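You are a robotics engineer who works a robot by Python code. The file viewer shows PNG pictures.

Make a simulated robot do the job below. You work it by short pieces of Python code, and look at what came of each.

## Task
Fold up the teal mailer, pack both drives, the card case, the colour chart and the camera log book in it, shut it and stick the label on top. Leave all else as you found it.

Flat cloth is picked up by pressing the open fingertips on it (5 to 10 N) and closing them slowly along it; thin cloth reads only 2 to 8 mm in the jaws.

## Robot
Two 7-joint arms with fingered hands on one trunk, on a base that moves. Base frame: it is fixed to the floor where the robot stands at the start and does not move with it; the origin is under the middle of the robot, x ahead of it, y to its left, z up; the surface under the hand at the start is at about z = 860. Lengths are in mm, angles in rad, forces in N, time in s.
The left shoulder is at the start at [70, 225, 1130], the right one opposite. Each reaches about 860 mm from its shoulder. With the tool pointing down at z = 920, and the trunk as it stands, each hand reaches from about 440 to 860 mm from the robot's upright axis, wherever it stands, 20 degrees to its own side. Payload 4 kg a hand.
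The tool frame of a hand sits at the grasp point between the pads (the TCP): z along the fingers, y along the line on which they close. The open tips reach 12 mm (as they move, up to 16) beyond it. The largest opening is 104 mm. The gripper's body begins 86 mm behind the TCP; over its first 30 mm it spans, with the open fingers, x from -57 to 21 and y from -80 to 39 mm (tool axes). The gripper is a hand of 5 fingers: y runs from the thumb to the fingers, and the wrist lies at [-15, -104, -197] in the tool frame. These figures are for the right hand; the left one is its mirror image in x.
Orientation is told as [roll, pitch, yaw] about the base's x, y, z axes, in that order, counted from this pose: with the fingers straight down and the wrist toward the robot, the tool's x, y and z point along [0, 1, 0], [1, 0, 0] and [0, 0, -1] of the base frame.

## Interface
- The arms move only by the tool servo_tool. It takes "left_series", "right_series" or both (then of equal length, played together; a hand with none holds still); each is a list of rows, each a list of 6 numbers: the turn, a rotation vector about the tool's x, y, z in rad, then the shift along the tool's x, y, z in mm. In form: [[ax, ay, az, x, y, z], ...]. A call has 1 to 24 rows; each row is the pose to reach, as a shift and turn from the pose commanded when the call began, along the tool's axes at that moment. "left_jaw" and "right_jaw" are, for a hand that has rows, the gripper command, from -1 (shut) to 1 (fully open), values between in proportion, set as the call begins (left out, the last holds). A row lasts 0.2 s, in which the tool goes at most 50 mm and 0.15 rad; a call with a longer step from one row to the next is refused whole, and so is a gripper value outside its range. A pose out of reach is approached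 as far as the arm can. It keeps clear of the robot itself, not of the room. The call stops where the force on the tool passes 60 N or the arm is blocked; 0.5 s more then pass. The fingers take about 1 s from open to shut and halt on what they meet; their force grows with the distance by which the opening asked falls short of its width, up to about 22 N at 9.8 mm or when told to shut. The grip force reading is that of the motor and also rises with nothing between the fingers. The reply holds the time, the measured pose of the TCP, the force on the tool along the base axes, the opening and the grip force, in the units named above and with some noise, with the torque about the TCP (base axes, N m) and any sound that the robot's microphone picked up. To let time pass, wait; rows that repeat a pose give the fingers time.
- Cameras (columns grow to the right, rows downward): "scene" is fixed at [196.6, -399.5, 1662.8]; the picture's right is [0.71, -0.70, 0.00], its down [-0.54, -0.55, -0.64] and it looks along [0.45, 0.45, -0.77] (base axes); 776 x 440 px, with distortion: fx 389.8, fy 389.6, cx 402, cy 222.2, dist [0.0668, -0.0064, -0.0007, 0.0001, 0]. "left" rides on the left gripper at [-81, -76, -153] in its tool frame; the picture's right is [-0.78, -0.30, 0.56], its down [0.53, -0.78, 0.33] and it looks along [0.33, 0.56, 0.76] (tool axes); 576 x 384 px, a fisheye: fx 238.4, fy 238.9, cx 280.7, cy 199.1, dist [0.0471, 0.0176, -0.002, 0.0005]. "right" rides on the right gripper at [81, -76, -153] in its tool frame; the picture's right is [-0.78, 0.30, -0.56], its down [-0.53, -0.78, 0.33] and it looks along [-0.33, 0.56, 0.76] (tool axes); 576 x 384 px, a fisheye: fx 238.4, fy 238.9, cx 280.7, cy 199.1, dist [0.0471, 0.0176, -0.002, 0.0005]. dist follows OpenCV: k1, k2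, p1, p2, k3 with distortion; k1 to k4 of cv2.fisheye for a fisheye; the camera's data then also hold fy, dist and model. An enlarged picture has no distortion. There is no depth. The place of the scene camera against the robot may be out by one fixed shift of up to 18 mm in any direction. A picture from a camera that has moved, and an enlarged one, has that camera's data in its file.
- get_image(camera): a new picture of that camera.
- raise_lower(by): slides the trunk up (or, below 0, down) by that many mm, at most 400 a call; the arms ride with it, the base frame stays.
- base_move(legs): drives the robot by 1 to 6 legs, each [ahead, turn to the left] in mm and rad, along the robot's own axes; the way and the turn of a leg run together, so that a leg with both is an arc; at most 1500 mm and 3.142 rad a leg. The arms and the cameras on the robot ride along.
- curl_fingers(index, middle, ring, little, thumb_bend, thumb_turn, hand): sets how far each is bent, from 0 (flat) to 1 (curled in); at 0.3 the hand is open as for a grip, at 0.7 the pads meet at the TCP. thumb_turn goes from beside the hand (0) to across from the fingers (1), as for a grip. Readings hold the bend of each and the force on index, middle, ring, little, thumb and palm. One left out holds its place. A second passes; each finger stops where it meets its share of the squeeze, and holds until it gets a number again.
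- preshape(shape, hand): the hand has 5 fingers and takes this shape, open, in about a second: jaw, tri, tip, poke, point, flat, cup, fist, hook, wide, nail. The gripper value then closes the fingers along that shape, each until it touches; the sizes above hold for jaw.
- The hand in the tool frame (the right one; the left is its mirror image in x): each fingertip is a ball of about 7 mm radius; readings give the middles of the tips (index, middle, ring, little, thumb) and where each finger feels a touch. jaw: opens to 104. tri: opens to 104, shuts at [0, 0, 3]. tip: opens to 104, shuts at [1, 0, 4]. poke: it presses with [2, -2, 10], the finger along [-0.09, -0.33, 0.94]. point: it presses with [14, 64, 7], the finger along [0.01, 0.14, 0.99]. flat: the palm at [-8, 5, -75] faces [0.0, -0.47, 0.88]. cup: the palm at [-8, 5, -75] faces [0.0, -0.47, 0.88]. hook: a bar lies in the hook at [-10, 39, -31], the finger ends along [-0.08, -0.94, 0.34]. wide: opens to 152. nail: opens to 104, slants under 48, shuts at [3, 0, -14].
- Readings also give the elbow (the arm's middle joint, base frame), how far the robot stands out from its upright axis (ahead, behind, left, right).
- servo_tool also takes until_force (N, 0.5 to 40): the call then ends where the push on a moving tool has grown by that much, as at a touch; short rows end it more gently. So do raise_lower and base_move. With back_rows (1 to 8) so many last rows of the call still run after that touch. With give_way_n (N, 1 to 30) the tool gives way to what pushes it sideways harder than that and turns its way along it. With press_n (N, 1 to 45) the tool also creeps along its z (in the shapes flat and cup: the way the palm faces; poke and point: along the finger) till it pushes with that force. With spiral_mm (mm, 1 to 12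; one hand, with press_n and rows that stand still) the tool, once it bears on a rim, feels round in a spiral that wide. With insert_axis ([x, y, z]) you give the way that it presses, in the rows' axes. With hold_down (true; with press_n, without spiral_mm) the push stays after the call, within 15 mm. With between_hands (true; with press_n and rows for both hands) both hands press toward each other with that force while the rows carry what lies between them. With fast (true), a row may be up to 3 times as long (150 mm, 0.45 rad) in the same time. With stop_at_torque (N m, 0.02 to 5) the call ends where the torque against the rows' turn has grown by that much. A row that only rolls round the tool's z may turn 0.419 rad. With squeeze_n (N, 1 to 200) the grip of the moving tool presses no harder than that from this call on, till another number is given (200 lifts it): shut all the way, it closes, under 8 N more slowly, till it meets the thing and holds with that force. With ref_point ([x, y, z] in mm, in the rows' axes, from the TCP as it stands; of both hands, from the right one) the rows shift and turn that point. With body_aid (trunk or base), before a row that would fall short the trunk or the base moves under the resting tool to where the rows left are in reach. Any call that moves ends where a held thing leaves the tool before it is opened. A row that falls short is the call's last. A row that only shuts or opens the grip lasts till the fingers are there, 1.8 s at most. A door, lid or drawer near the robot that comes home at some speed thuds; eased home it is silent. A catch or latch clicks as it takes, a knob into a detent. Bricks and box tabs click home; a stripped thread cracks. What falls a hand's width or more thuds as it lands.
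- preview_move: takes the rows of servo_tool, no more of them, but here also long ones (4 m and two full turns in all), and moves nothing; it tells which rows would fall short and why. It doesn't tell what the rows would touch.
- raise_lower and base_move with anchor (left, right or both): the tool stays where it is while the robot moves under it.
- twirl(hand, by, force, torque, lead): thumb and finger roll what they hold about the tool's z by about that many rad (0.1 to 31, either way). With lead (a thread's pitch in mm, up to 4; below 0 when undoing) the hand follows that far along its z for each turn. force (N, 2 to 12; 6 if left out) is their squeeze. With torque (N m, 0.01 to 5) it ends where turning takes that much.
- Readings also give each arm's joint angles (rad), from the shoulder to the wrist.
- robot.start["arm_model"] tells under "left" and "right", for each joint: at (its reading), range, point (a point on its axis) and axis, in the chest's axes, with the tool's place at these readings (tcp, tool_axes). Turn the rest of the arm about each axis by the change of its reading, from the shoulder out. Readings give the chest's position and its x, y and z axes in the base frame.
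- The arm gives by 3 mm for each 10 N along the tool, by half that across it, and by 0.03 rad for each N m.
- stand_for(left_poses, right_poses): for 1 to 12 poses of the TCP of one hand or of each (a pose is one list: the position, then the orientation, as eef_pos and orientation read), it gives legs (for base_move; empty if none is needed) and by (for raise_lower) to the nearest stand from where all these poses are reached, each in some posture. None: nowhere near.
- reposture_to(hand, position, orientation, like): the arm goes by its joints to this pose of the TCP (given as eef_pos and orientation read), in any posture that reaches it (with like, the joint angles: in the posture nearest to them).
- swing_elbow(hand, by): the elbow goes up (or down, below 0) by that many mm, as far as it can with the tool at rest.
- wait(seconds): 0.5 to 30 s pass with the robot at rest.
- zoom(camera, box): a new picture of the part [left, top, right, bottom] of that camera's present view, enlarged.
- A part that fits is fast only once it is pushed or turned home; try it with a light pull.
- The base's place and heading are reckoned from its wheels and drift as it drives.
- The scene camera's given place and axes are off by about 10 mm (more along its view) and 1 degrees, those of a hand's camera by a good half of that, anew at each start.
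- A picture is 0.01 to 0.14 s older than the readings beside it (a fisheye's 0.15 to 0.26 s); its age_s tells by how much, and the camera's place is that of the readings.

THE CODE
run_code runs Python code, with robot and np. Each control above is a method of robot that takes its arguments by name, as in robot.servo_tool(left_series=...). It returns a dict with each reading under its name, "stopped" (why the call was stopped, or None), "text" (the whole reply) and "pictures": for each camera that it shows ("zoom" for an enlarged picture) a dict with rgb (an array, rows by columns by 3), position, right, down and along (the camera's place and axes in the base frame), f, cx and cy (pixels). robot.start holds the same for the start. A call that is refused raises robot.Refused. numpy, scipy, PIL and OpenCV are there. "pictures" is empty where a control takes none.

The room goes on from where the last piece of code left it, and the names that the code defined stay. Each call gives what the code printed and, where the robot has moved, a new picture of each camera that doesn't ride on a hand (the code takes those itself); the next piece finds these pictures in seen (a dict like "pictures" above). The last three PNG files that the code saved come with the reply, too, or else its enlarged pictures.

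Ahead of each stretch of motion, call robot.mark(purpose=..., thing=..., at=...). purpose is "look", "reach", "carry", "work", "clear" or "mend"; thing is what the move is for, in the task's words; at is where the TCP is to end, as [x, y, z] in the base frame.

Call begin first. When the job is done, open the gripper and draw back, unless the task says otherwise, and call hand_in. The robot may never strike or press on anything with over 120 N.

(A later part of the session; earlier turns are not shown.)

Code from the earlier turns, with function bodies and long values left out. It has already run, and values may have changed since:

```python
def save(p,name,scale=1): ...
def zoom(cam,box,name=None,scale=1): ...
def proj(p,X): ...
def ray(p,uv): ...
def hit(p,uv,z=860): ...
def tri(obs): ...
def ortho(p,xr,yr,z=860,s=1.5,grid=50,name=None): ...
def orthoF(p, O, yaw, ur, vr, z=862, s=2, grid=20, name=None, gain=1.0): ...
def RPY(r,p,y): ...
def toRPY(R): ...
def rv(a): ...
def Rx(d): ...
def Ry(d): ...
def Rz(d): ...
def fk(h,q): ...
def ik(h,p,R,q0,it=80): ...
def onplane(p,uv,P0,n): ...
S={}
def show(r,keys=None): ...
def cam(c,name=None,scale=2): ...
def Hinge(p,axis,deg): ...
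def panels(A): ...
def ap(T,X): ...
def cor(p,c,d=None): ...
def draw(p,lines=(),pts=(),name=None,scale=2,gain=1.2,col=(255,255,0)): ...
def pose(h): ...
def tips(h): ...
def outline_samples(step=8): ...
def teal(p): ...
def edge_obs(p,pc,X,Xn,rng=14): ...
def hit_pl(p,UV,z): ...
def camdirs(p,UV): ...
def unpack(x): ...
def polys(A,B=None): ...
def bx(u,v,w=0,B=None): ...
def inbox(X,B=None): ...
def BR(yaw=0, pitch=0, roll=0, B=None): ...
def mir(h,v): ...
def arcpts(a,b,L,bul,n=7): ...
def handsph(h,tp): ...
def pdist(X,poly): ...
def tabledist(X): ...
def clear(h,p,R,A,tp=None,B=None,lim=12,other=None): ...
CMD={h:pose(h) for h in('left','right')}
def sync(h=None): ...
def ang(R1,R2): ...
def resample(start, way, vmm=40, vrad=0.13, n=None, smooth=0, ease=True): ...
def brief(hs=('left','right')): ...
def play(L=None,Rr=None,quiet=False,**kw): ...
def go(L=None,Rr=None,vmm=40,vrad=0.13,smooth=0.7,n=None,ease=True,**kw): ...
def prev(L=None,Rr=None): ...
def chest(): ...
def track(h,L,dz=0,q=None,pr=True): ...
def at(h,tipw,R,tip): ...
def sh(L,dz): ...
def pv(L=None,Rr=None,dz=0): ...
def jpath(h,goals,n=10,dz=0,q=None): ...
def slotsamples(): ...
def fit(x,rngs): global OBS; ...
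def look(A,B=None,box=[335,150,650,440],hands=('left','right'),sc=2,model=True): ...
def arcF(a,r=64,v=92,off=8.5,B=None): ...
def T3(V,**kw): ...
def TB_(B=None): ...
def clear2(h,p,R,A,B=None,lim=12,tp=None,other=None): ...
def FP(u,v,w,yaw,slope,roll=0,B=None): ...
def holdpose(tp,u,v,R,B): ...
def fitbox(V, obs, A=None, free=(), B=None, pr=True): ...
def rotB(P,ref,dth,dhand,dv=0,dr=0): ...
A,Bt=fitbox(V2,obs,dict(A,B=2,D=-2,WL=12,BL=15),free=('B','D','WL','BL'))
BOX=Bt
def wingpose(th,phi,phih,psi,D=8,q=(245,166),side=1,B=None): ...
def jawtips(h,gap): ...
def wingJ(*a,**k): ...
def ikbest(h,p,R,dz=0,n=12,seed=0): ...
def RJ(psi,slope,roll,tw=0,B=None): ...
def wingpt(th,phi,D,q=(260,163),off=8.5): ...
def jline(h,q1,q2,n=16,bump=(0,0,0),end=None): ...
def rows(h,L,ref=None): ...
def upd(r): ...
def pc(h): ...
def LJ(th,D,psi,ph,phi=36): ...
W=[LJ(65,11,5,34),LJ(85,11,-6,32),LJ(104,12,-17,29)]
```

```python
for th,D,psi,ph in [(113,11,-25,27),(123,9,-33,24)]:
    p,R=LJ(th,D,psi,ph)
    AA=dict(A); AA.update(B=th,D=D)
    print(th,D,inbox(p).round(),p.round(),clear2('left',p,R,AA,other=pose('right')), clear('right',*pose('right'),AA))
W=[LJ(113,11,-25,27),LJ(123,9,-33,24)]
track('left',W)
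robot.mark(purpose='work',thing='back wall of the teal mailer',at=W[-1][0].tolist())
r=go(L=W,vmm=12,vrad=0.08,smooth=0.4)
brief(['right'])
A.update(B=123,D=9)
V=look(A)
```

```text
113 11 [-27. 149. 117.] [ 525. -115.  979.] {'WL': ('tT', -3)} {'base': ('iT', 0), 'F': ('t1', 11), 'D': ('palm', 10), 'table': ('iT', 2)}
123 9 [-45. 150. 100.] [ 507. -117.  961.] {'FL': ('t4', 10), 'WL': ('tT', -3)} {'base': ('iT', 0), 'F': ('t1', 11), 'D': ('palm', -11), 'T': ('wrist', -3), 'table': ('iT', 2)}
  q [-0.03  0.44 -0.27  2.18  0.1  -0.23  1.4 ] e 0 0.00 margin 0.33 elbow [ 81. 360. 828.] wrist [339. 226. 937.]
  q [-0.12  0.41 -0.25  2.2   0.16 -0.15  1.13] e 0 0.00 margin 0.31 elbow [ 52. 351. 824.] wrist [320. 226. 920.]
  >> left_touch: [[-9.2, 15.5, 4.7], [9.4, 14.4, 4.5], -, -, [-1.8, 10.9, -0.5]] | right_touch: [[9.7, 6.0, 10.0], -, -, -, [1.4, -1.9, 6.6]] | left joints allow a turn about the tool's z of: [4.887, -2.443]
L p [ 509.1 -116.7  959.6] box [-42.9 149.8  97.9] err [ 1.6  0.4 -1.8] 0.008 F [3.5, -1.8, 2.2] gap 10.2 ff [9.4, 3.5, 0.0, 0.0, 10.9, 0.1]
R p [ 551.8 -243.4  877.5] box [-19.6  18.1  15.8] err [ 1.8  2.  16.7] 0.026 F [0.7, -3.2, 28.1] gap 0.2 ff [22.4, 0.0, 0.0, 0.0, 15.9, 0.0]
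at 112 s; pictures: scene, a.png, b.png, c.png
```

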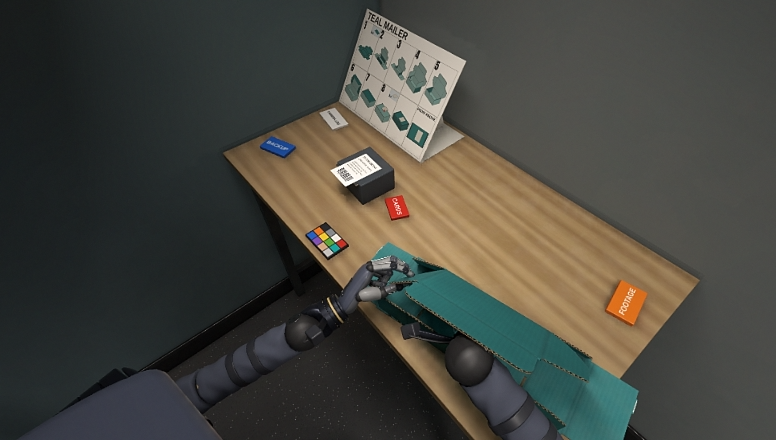

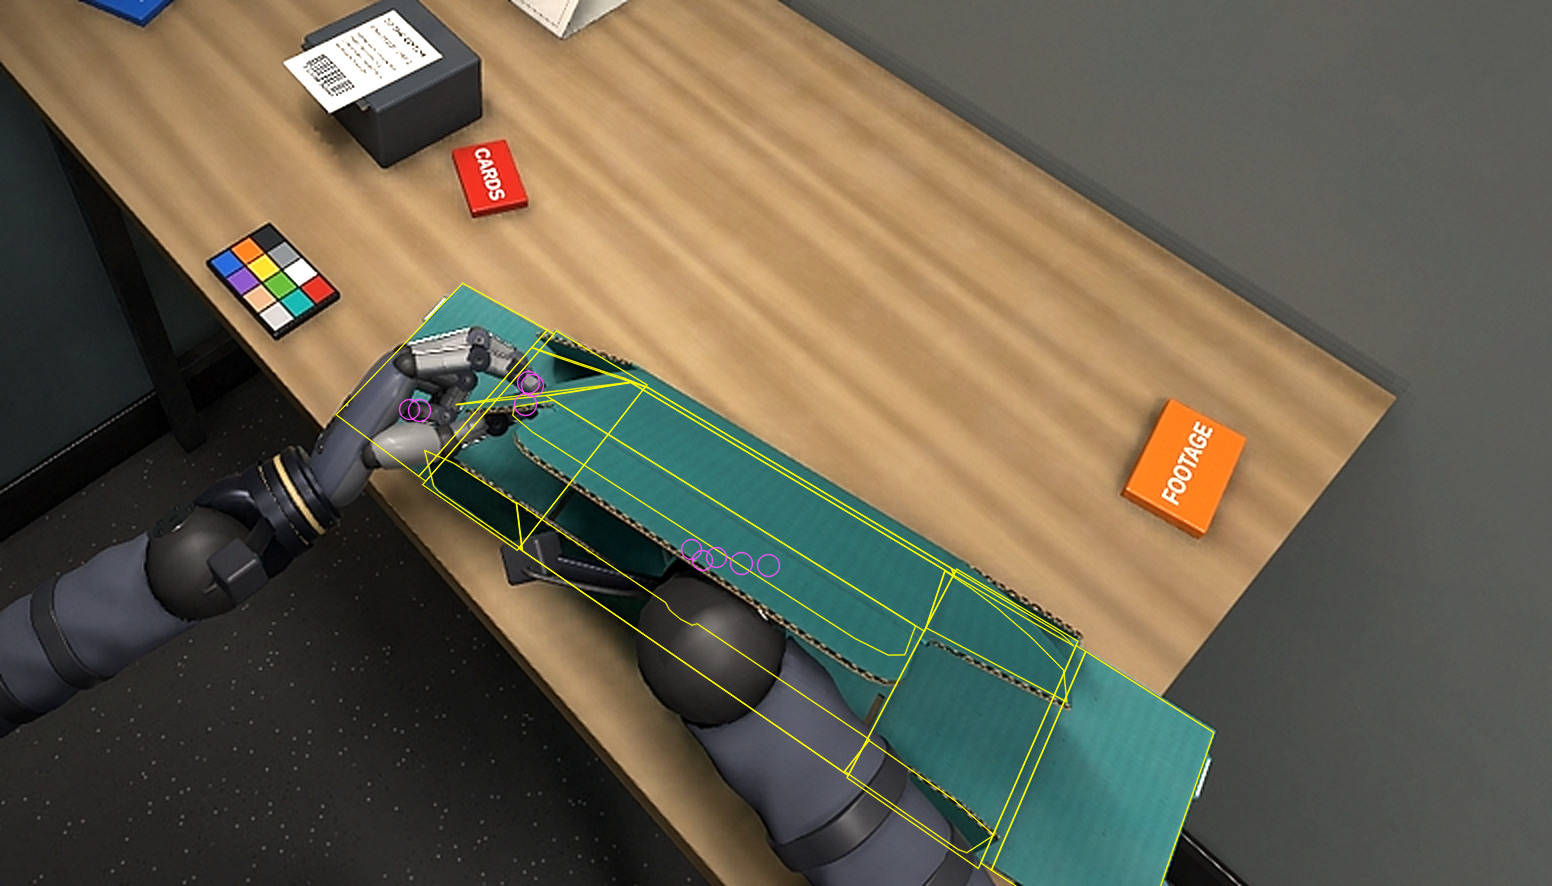

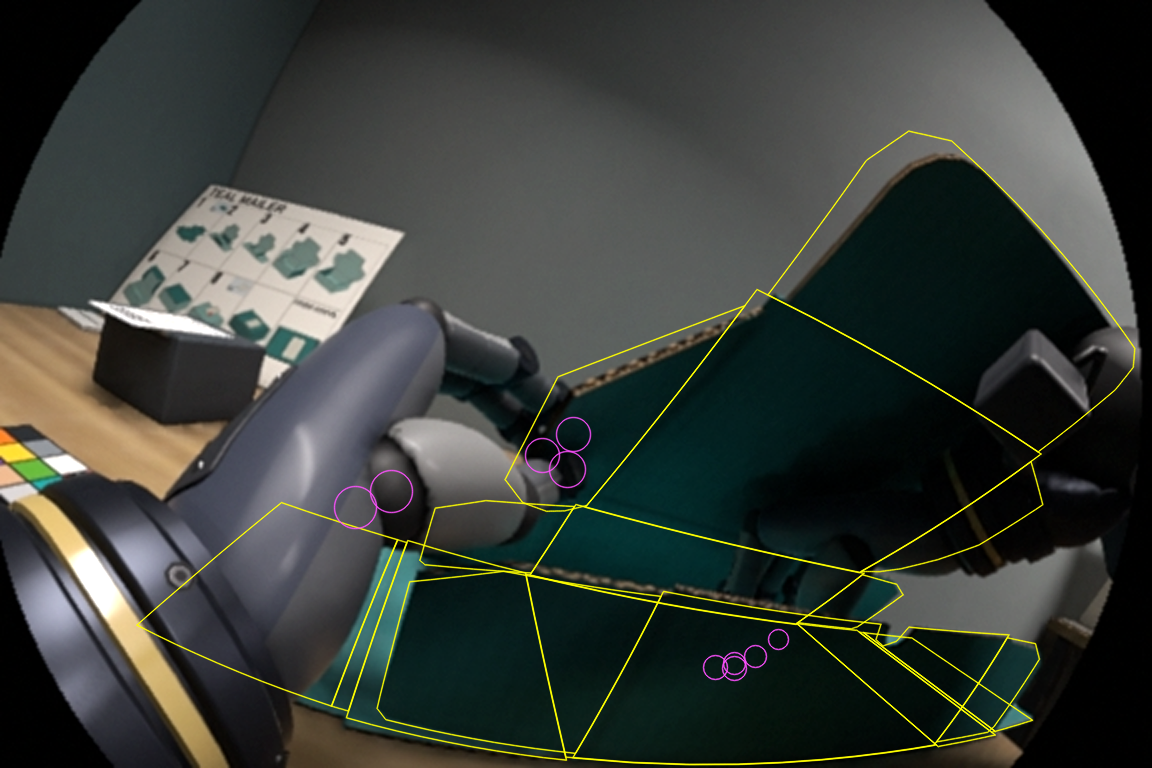

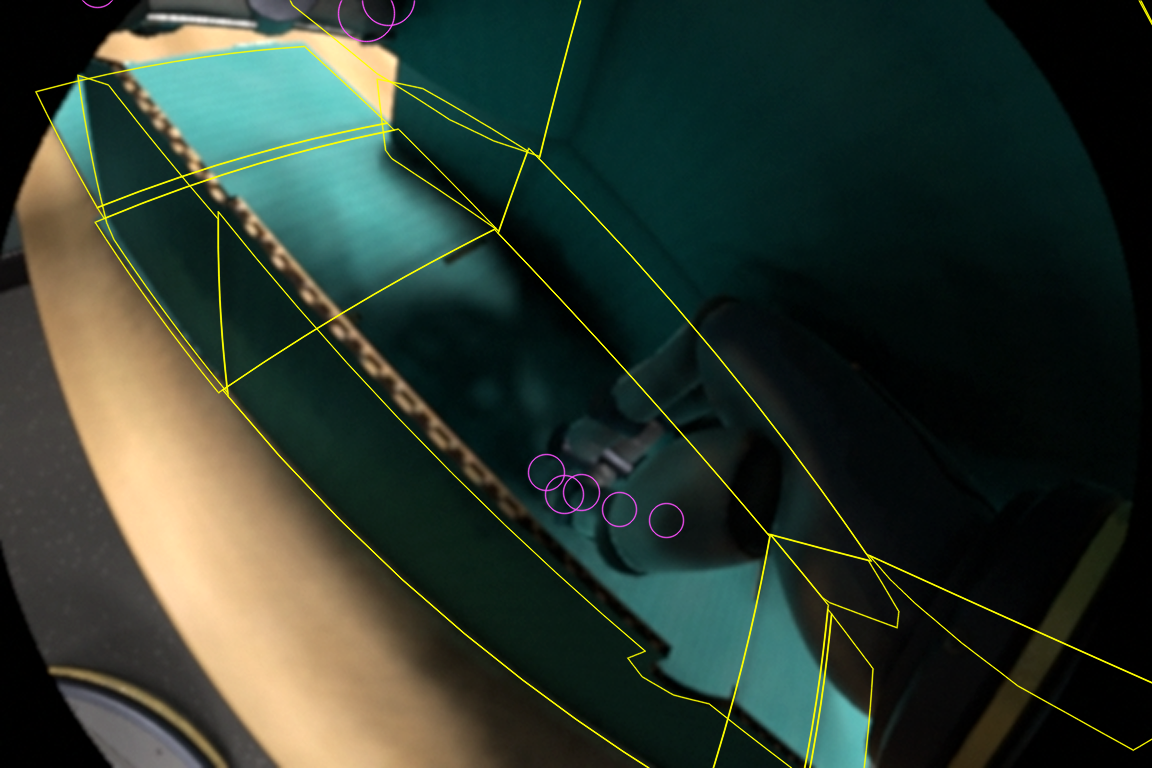

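```python
z=cor(zoom('scene',[400,250,620,400]),'scene'); draw(z,[],[],'a.png',2,gain=1.8)
draw(V['right'],[],[],'b.png',2,gain=2.5)
V['z']=z
print(z['rgb'].shape)
```

```text
(443, 776, 3)
at 112 s; pictures: a.png, b.png
```

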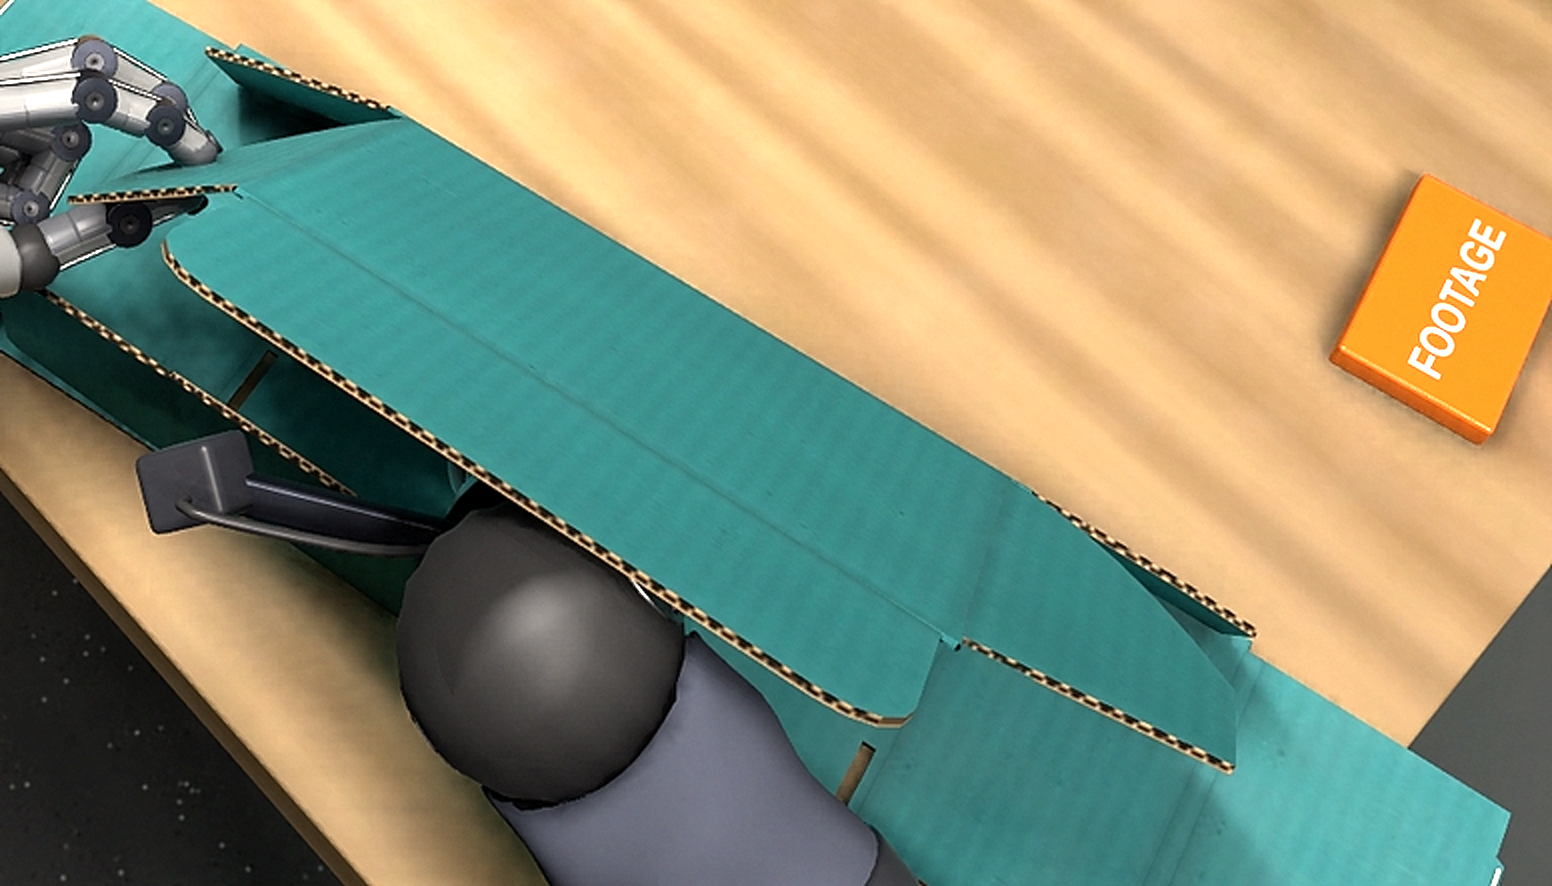

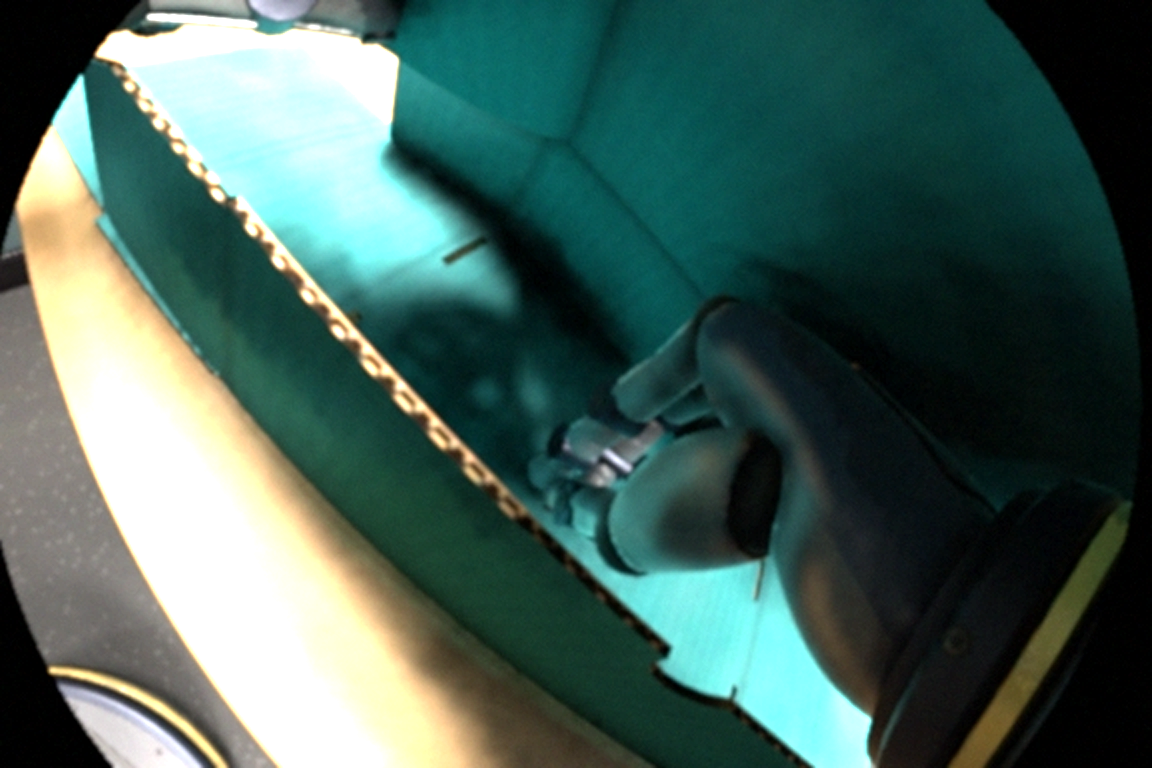

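```python
obs=[('z',(398,115),'B',(168,117)),('z',(1030,488),'B',(166,-123)),('z',(238,190),'D',(330,117)),('z',(960,643),'D',(330,-117)),('right',(568,142),'B',(168,117)),('z',(1255,633),'BR',(150,-201)),('z',(208,50),'BL',(150,201)),('z',(1510,812),'IR',(78,-300.5)),('z',(1252,648),'OR',(84.7,-211)),('right',(388,148),'BL',(86,197))]
a,b=fitbox(V,obs,A,free=('B','D','BL'))
print(S['right_fingertips'], S.get('right_touch'), S['right_wrist_torque'] if 'right_wrist_torque' in S else [k for k in S])
```

```text
{'x': 570.1, 'y': -261.7, 'yaw': 9.4, 'z': 861.7} {'F': 84.4, 'B': 112.8, 'D': 24.7, 'WL': 36.0, 'BL': 7.8} [2.6 1.4 3.7 1.5 3.1 3.2 0.2 2.2 1.1 3.6]
[[7.1, 3.8, 4.8], [-10.1, 3.9, 4.2], [-26.8, 3.7, -0.2], [-42.7, 4.6, -11.2], [-1.3, -2.4, 1.1]] [[9.7, 6.0, 10.0], None, None, None, [1.4, -1.9, 6.6]] [0.19, -0.02, -0.06]
at 112 s; pictures: none, as the robot has not moved
```

```python
r=upd(robot.wait(seconds=1.5)); brief(); print(S['right_wrist_torque'],S['left_wrist_torque'],S['right_fingertips'],S.get('right_touch'),S['chest'] if 'chest' in S else '')
A.update(B=113,D=24,BL=8)
V=look(A)
```

```text
L p [ 508.7 -117.4  959.3] box [-43.4 149.1  97.6] err [ 1.2 -0.3 -2.1] 0.009 F [4.4, -0.7, 0.6] gap 10.1 ff [9.3, 3.7, 0.0, 0.0, 11.2, 0.0]
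R p [ 551.8 -243.4  877.3] box [-19.6  18.1  15.6] err [ 1.8  2.  16.5] 0.026 F [-0.5, -2.8, 27.6] gap 0.2 ff [22.0, 0.1, 0.0, 0.1, 15.6, 0.0]
[0.18, -0.02, -0.06] [-0.05, -0.05, -0.02] [[7.1, 3.8, 4.8], [-10.1, 3.9, 4.2], [-26.8, 3.7, -0.2], [-42.7, 4.6, -11.2], [-1.3, -2.4, 1.1]] [[8.8, 6.1, 9.8], None, None, None, [1.1, -1.7, 6.9]]
at 114 s; pictures: scene, a.png, b.png, c.png
```

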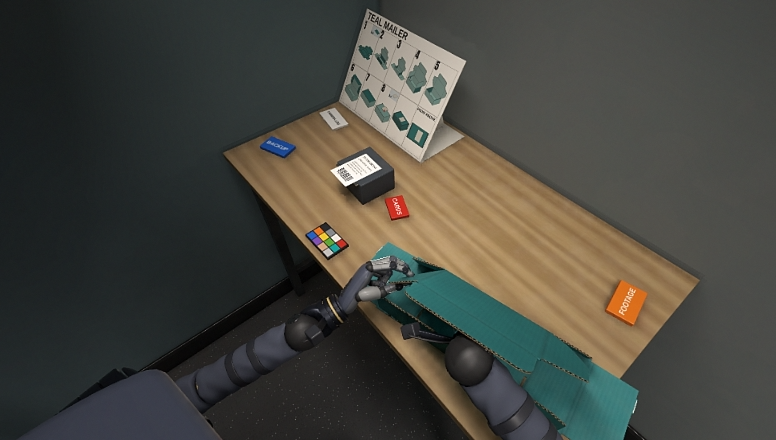

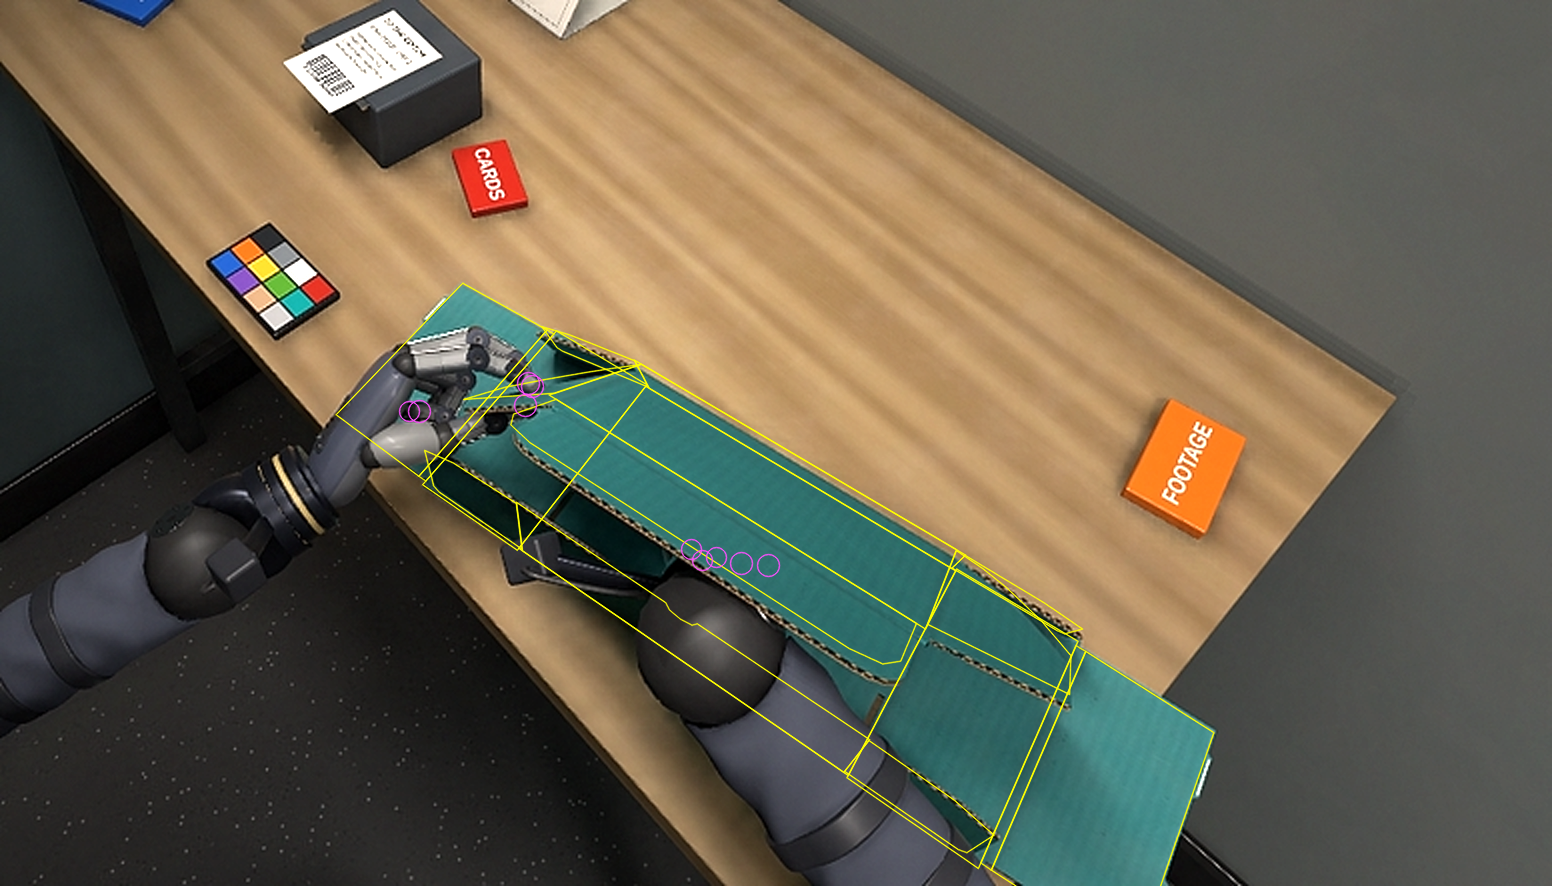

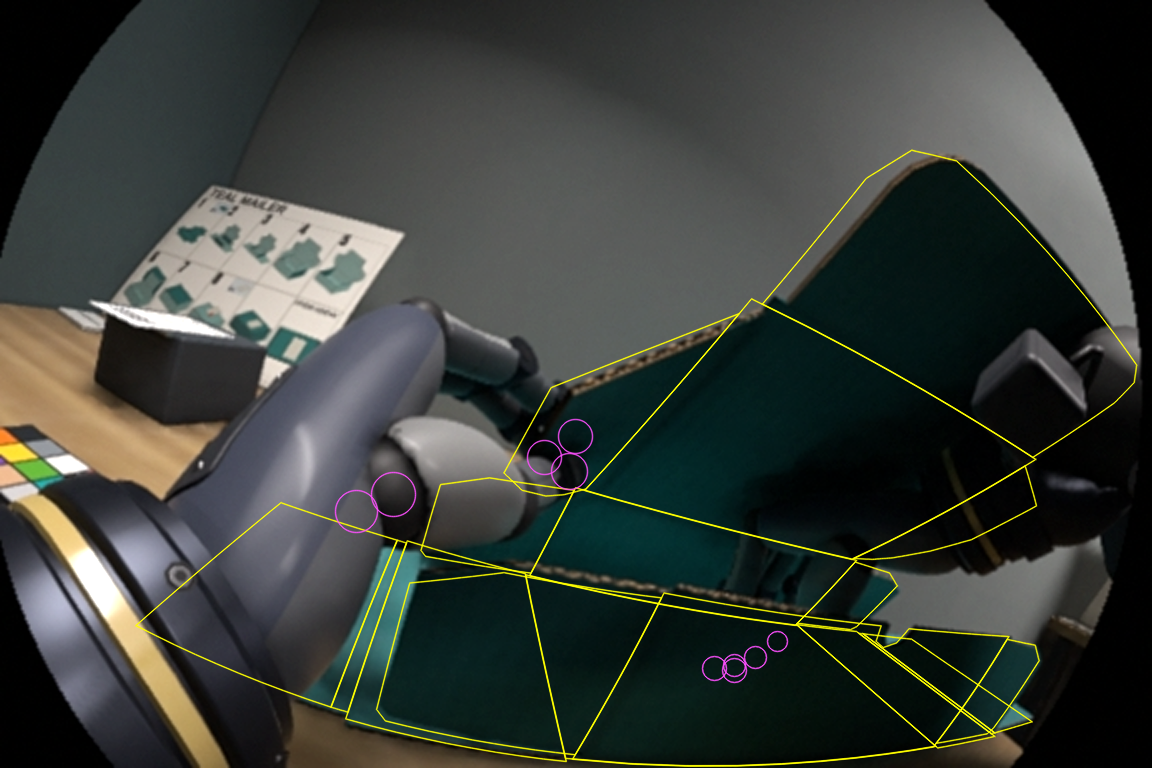

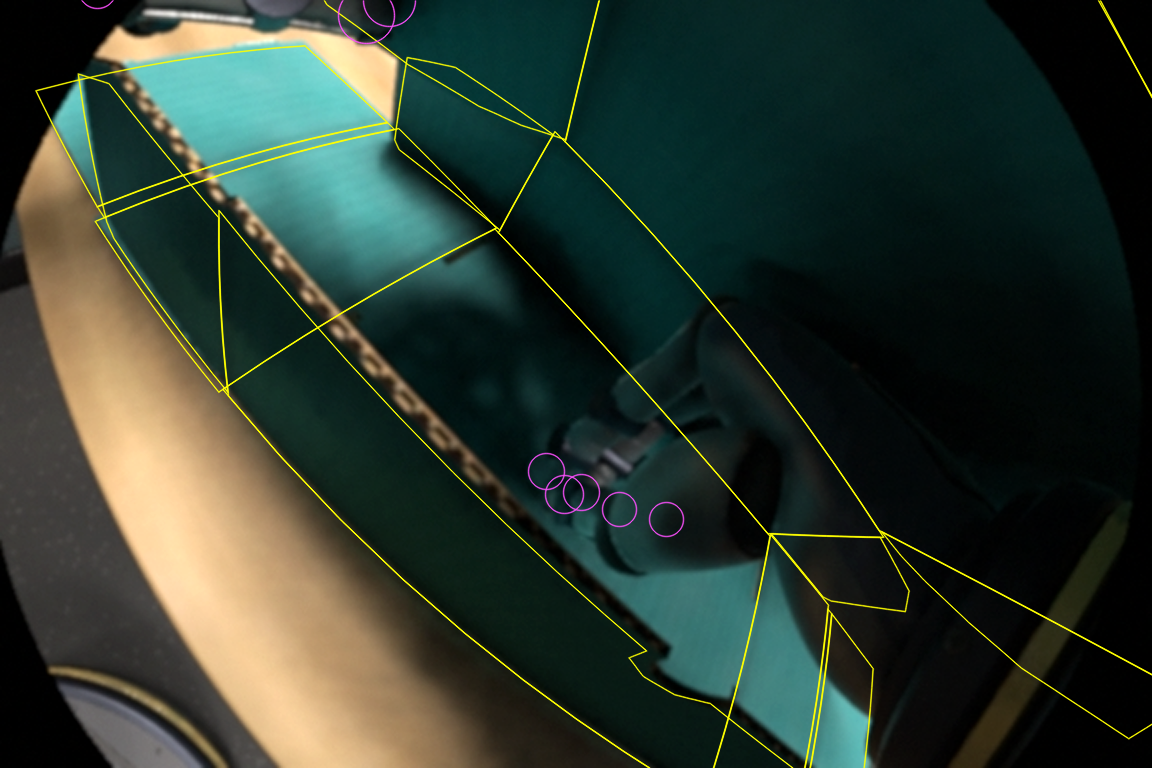

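```python
for th,D,psi,ph,phi in [(104,16,-17,29,36),(88,10,-8,25,28),(84,6,-6,12,8),(84,6,-6,2,-14),(84,6,-6,8,0)]:
    p,R=LJ(th,D,psi,ph,phi)
    AA=dict(A); AA.update(B=th,D=D,WL=phi)
    print(th,D,inbox(p).round(),p.round(),clear2('left',p,R,AA,other=pose('right')))
track('left',[LJ(*x) for x in [(104,16,-17,29,36),(88,10,-8,25,28),(84,6,-6,12,8),(84,6,-6,2,-14),(84,6,-6,8,0)]])
```

```text
104 16 [-11. 149. 127.] [ 541. -113.  988.] {'WL': ('tT', -2)}
88 10 [ 39. 153. 153.] [ 589. -102. 1015.] {'WL': ('iT', -2)}
84 6 [ 69. 161. 158.] [ 619.  -89. 1020.] {'WL': ('mT', -2)}
84 6 [ 88. 162. 158.] [ 636.  -85. 1020.] {'WL': ('mT', -2)}
84 6 [ 76. 162. 158.] [ 625.  -87. 1020.] {'WL': ('mT', -2)}
  q [ 0.02  0.41 -0.28  2.11  0.21 -0.17  1.41] e 0 0.00 margin 0.40 elbow [ 96. 352. 825.] wrist [359. 226. 932.]
  q [ 0.28  0.44 -0.25  2.05  0.65 -0.57  1.38] e 0 0.00 margin 0.47 elbow [171. 362. 846.] wrist [ 414.  245. 1001.]
  q [ 0.55  0.66 -0.43  1.8   1.3  -0.55  1.11] e 0 0.00 margin 0.71 elbow [224. 420. 911.] wrist [ 481.  287. 1024.]
  q [ 0.62  0.49 -0.29  1.57  1.59 -0.83  0.69] e 0 0.00 margin 0.90 elbow [255. 376. 901.] wrist [ 532.  308. 1024.]
  q [ 0.55  0.55 -0.31  1.72  1.43 -0.7   0.89] e 0 0.00 margin 0.80 elbow [234. 391. 896.] wrist [ 500.  297. 1024.]
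at 114 s; pictures: none, as the robot has not moved
```

```python
W=[LJ(*x) for x in [(108,18,-22,27,36),(96,13,-14,26,32),(87,9,-8,20,18),(85,8,-6,8,-15)]]
robot.mark(purpose='work',thing='back wall and left wing of the teal mailer',at=W[-1][0].tolist())
r=go(L=W,vmm=16,vrad=0.1,smooth=0.5)
brief(['right'])
A.update(B=85,D=8,WL=-15)
V=look(A)
```

```text
>> left_touch: [[-8.5, 16.9, 3.9], [7.8, 12.9, 3.2], -, -, [-0.9, 11.1, -0.8]] | right_touch: [[8.3, 5.0, 8.8], [-7.7, 2.3, 6.7], -, -, [1.1, -2.1, 7.5]] | left joints allow a turn about the tool's z of: [1.92, -0.698]
L p [ 635.6  -84.5 1016.1] box [ 87.  162.8 154.4] err [ 3.4  2.8 -3.9] 0.005 F [-1.1, 2.2, -3.4] gap 10.7 ff [11.3, 3.6, 0.2, 0.0, 14.5, 0.1]
R p [ 550.  -243.9  873.3] box [-21.4  17.9  11.6] err [ 0.   1.5 12.5] 0.022 F [1.3, -3.4, 23.2] gap 0.2 ff [15.6, 5.1, 0.0, 0.0, 16.8, 0.0]
at 117 s; pictures: scene, a.png, b.png, c.png
```

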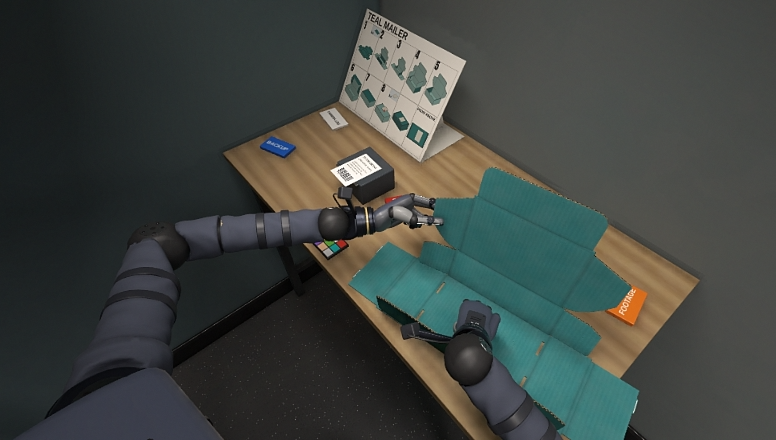

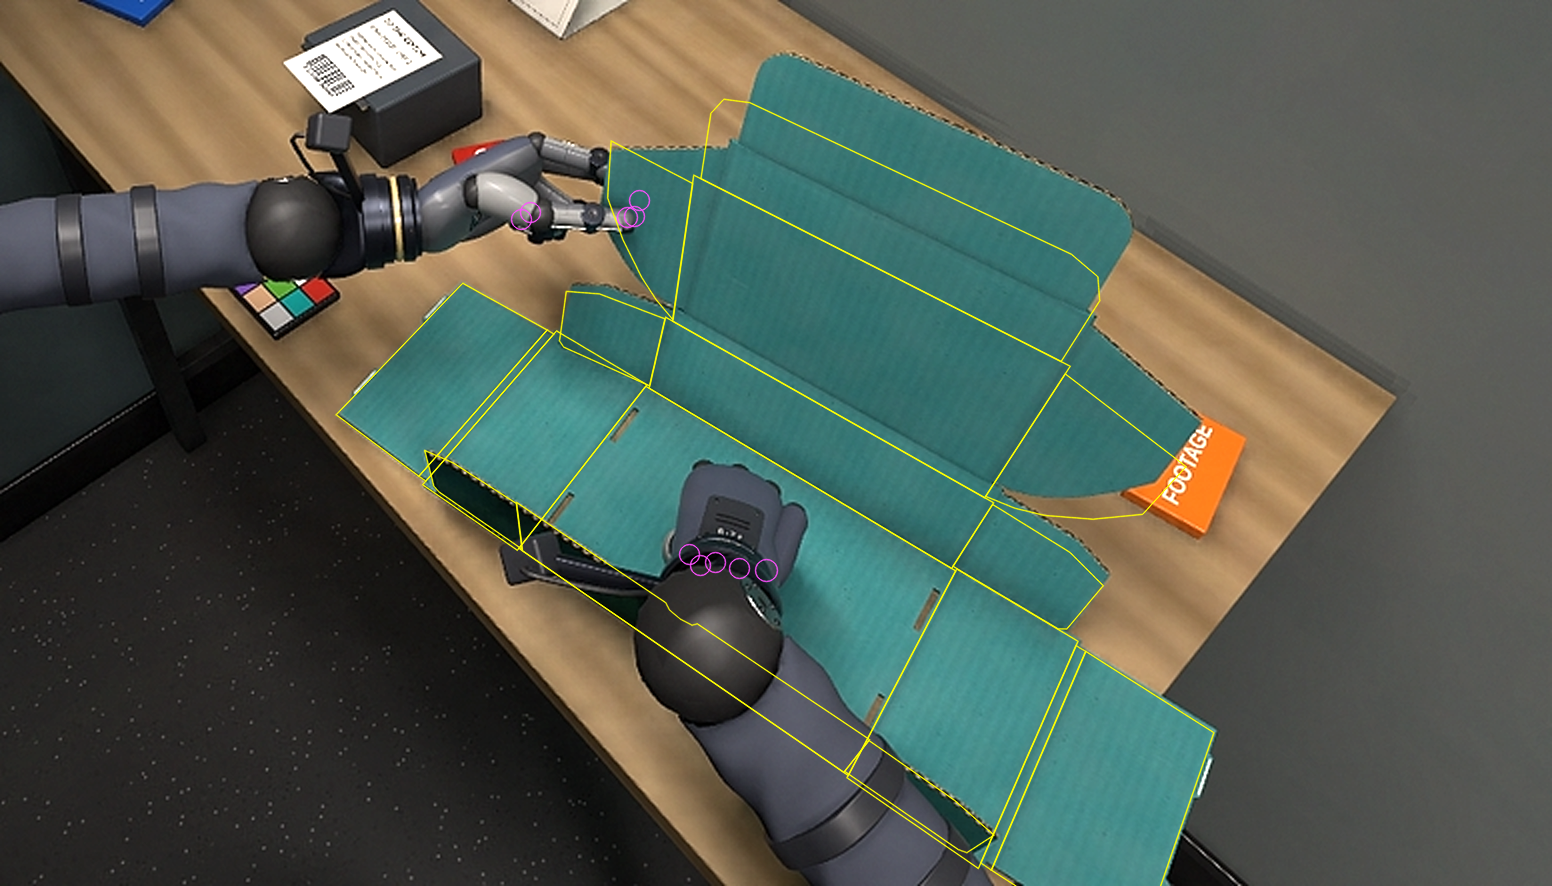

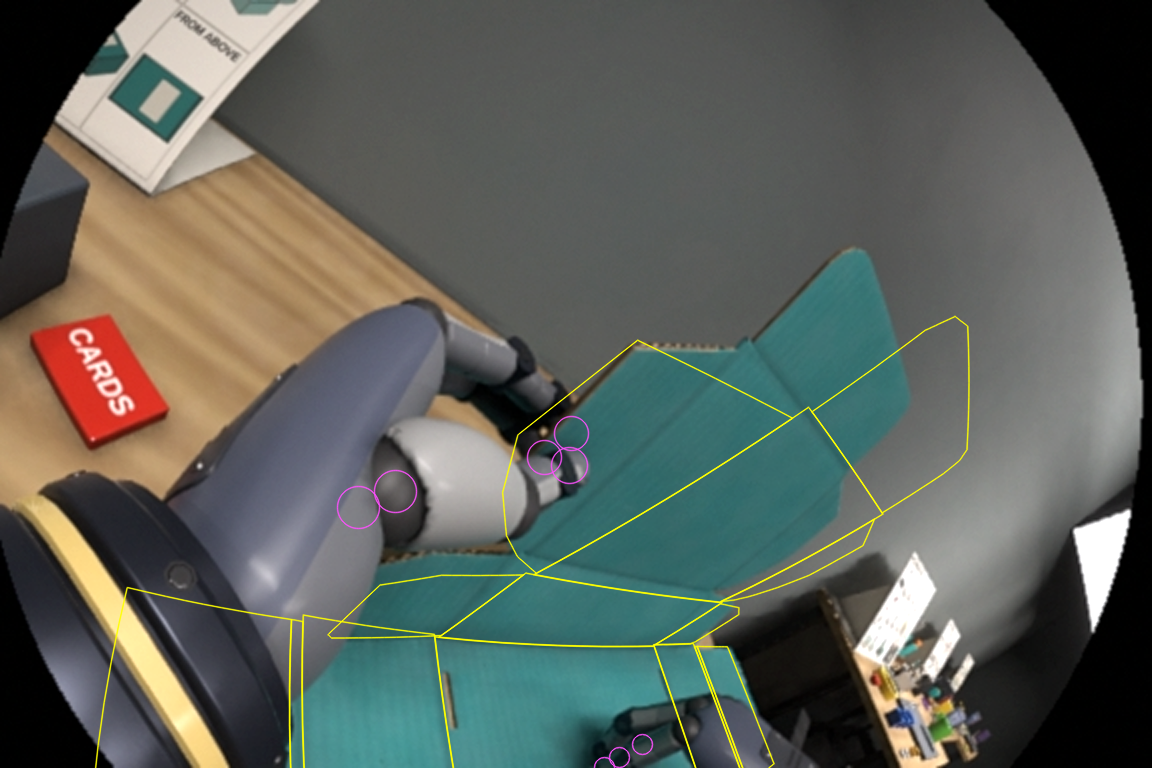

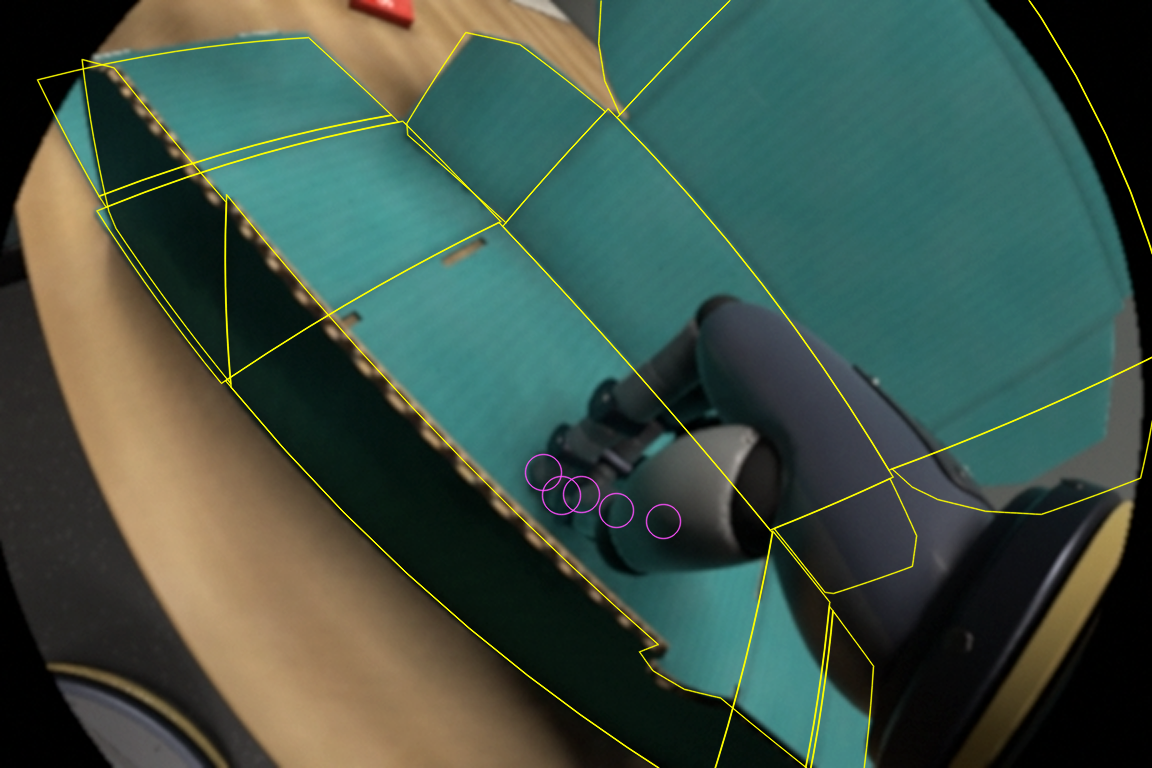

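```python
obs=[('scene',(733,140),'D',(330,117)),('scene',(1093,314),'D',(330,-117)),('left',(752,340),'D',(330,117)),('scene',(612,147),'WL',(298,191)),('left',(640,347),'WL',(298,191)),('scene',(1109,574),'BR',(150,-201)),('scene',(572,284),'BL',(150,201)),('right',(468,32),'BL',(150,201)),('scene',(1214,731),'IR',(78,-300.5)),('scene',(463,284),'IL',(78,300.5)),('scene',(337,413),'IL',(-78,300.5)),('scene',(428,452),'FL',(-150,201))]
a,b=fitbox(V,obs,A,free=('B','D','WL','BL','F'))
```

```text
{'x': 574.7, 'y': -259.1, 'yaw': 8.7, 'z': 861.7} {'F': 84.5, 'B': 77.1, 'D': 4.3, 'WL': 17.4, 'BL': 10.8} [2.8 2.1 1.4 1.9 0.6 0.4 1.3 3.5 0.6 0.8 1.3 1.9]
at 117 s; pictures: none, as the robot has not moved
```

```python
p0,R0=CMD['left']
p1=LJ(85,8,-6,8,10)[0]
W=[(p1,R0),(p1-R0[:,2]*50+[0,0,8],R0)]
robot.mark(purpose='clear',thing='left wing of the teal mailer',at=W[-1][0].tolist())
rowsL=resample(CMD['left'],[W[0]],n=3,ease=False)+resample(W[0],[W[1]],vmm=22,ease=False)
r=play(rowsL,None,left_jaw=0.1)
A.update(B=86,D=6,WL=28,BL=11)
V=look(A)
```

```text
>> right_touch: [[8.0, 4.9, 8.6], [-7.4, 1.5, 8.1], -, -, [1.4, -2.2, 7.1]] | left joints allow a turn about the tool's z of: [2.269, -0.524]
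L p [ 598.5  -41.6 1028.1] box [ 56.7 210.7 166.4] err [ 1.4  0.3 -3.6] 0.007 F [0.7, -0.2, 0.1] gap 57.7 ff [0.0, 0.0, 0.0, 0.0, 0.1, 0.0]
at 118 s; pictures: scene, a.png, b.png, c.png
```

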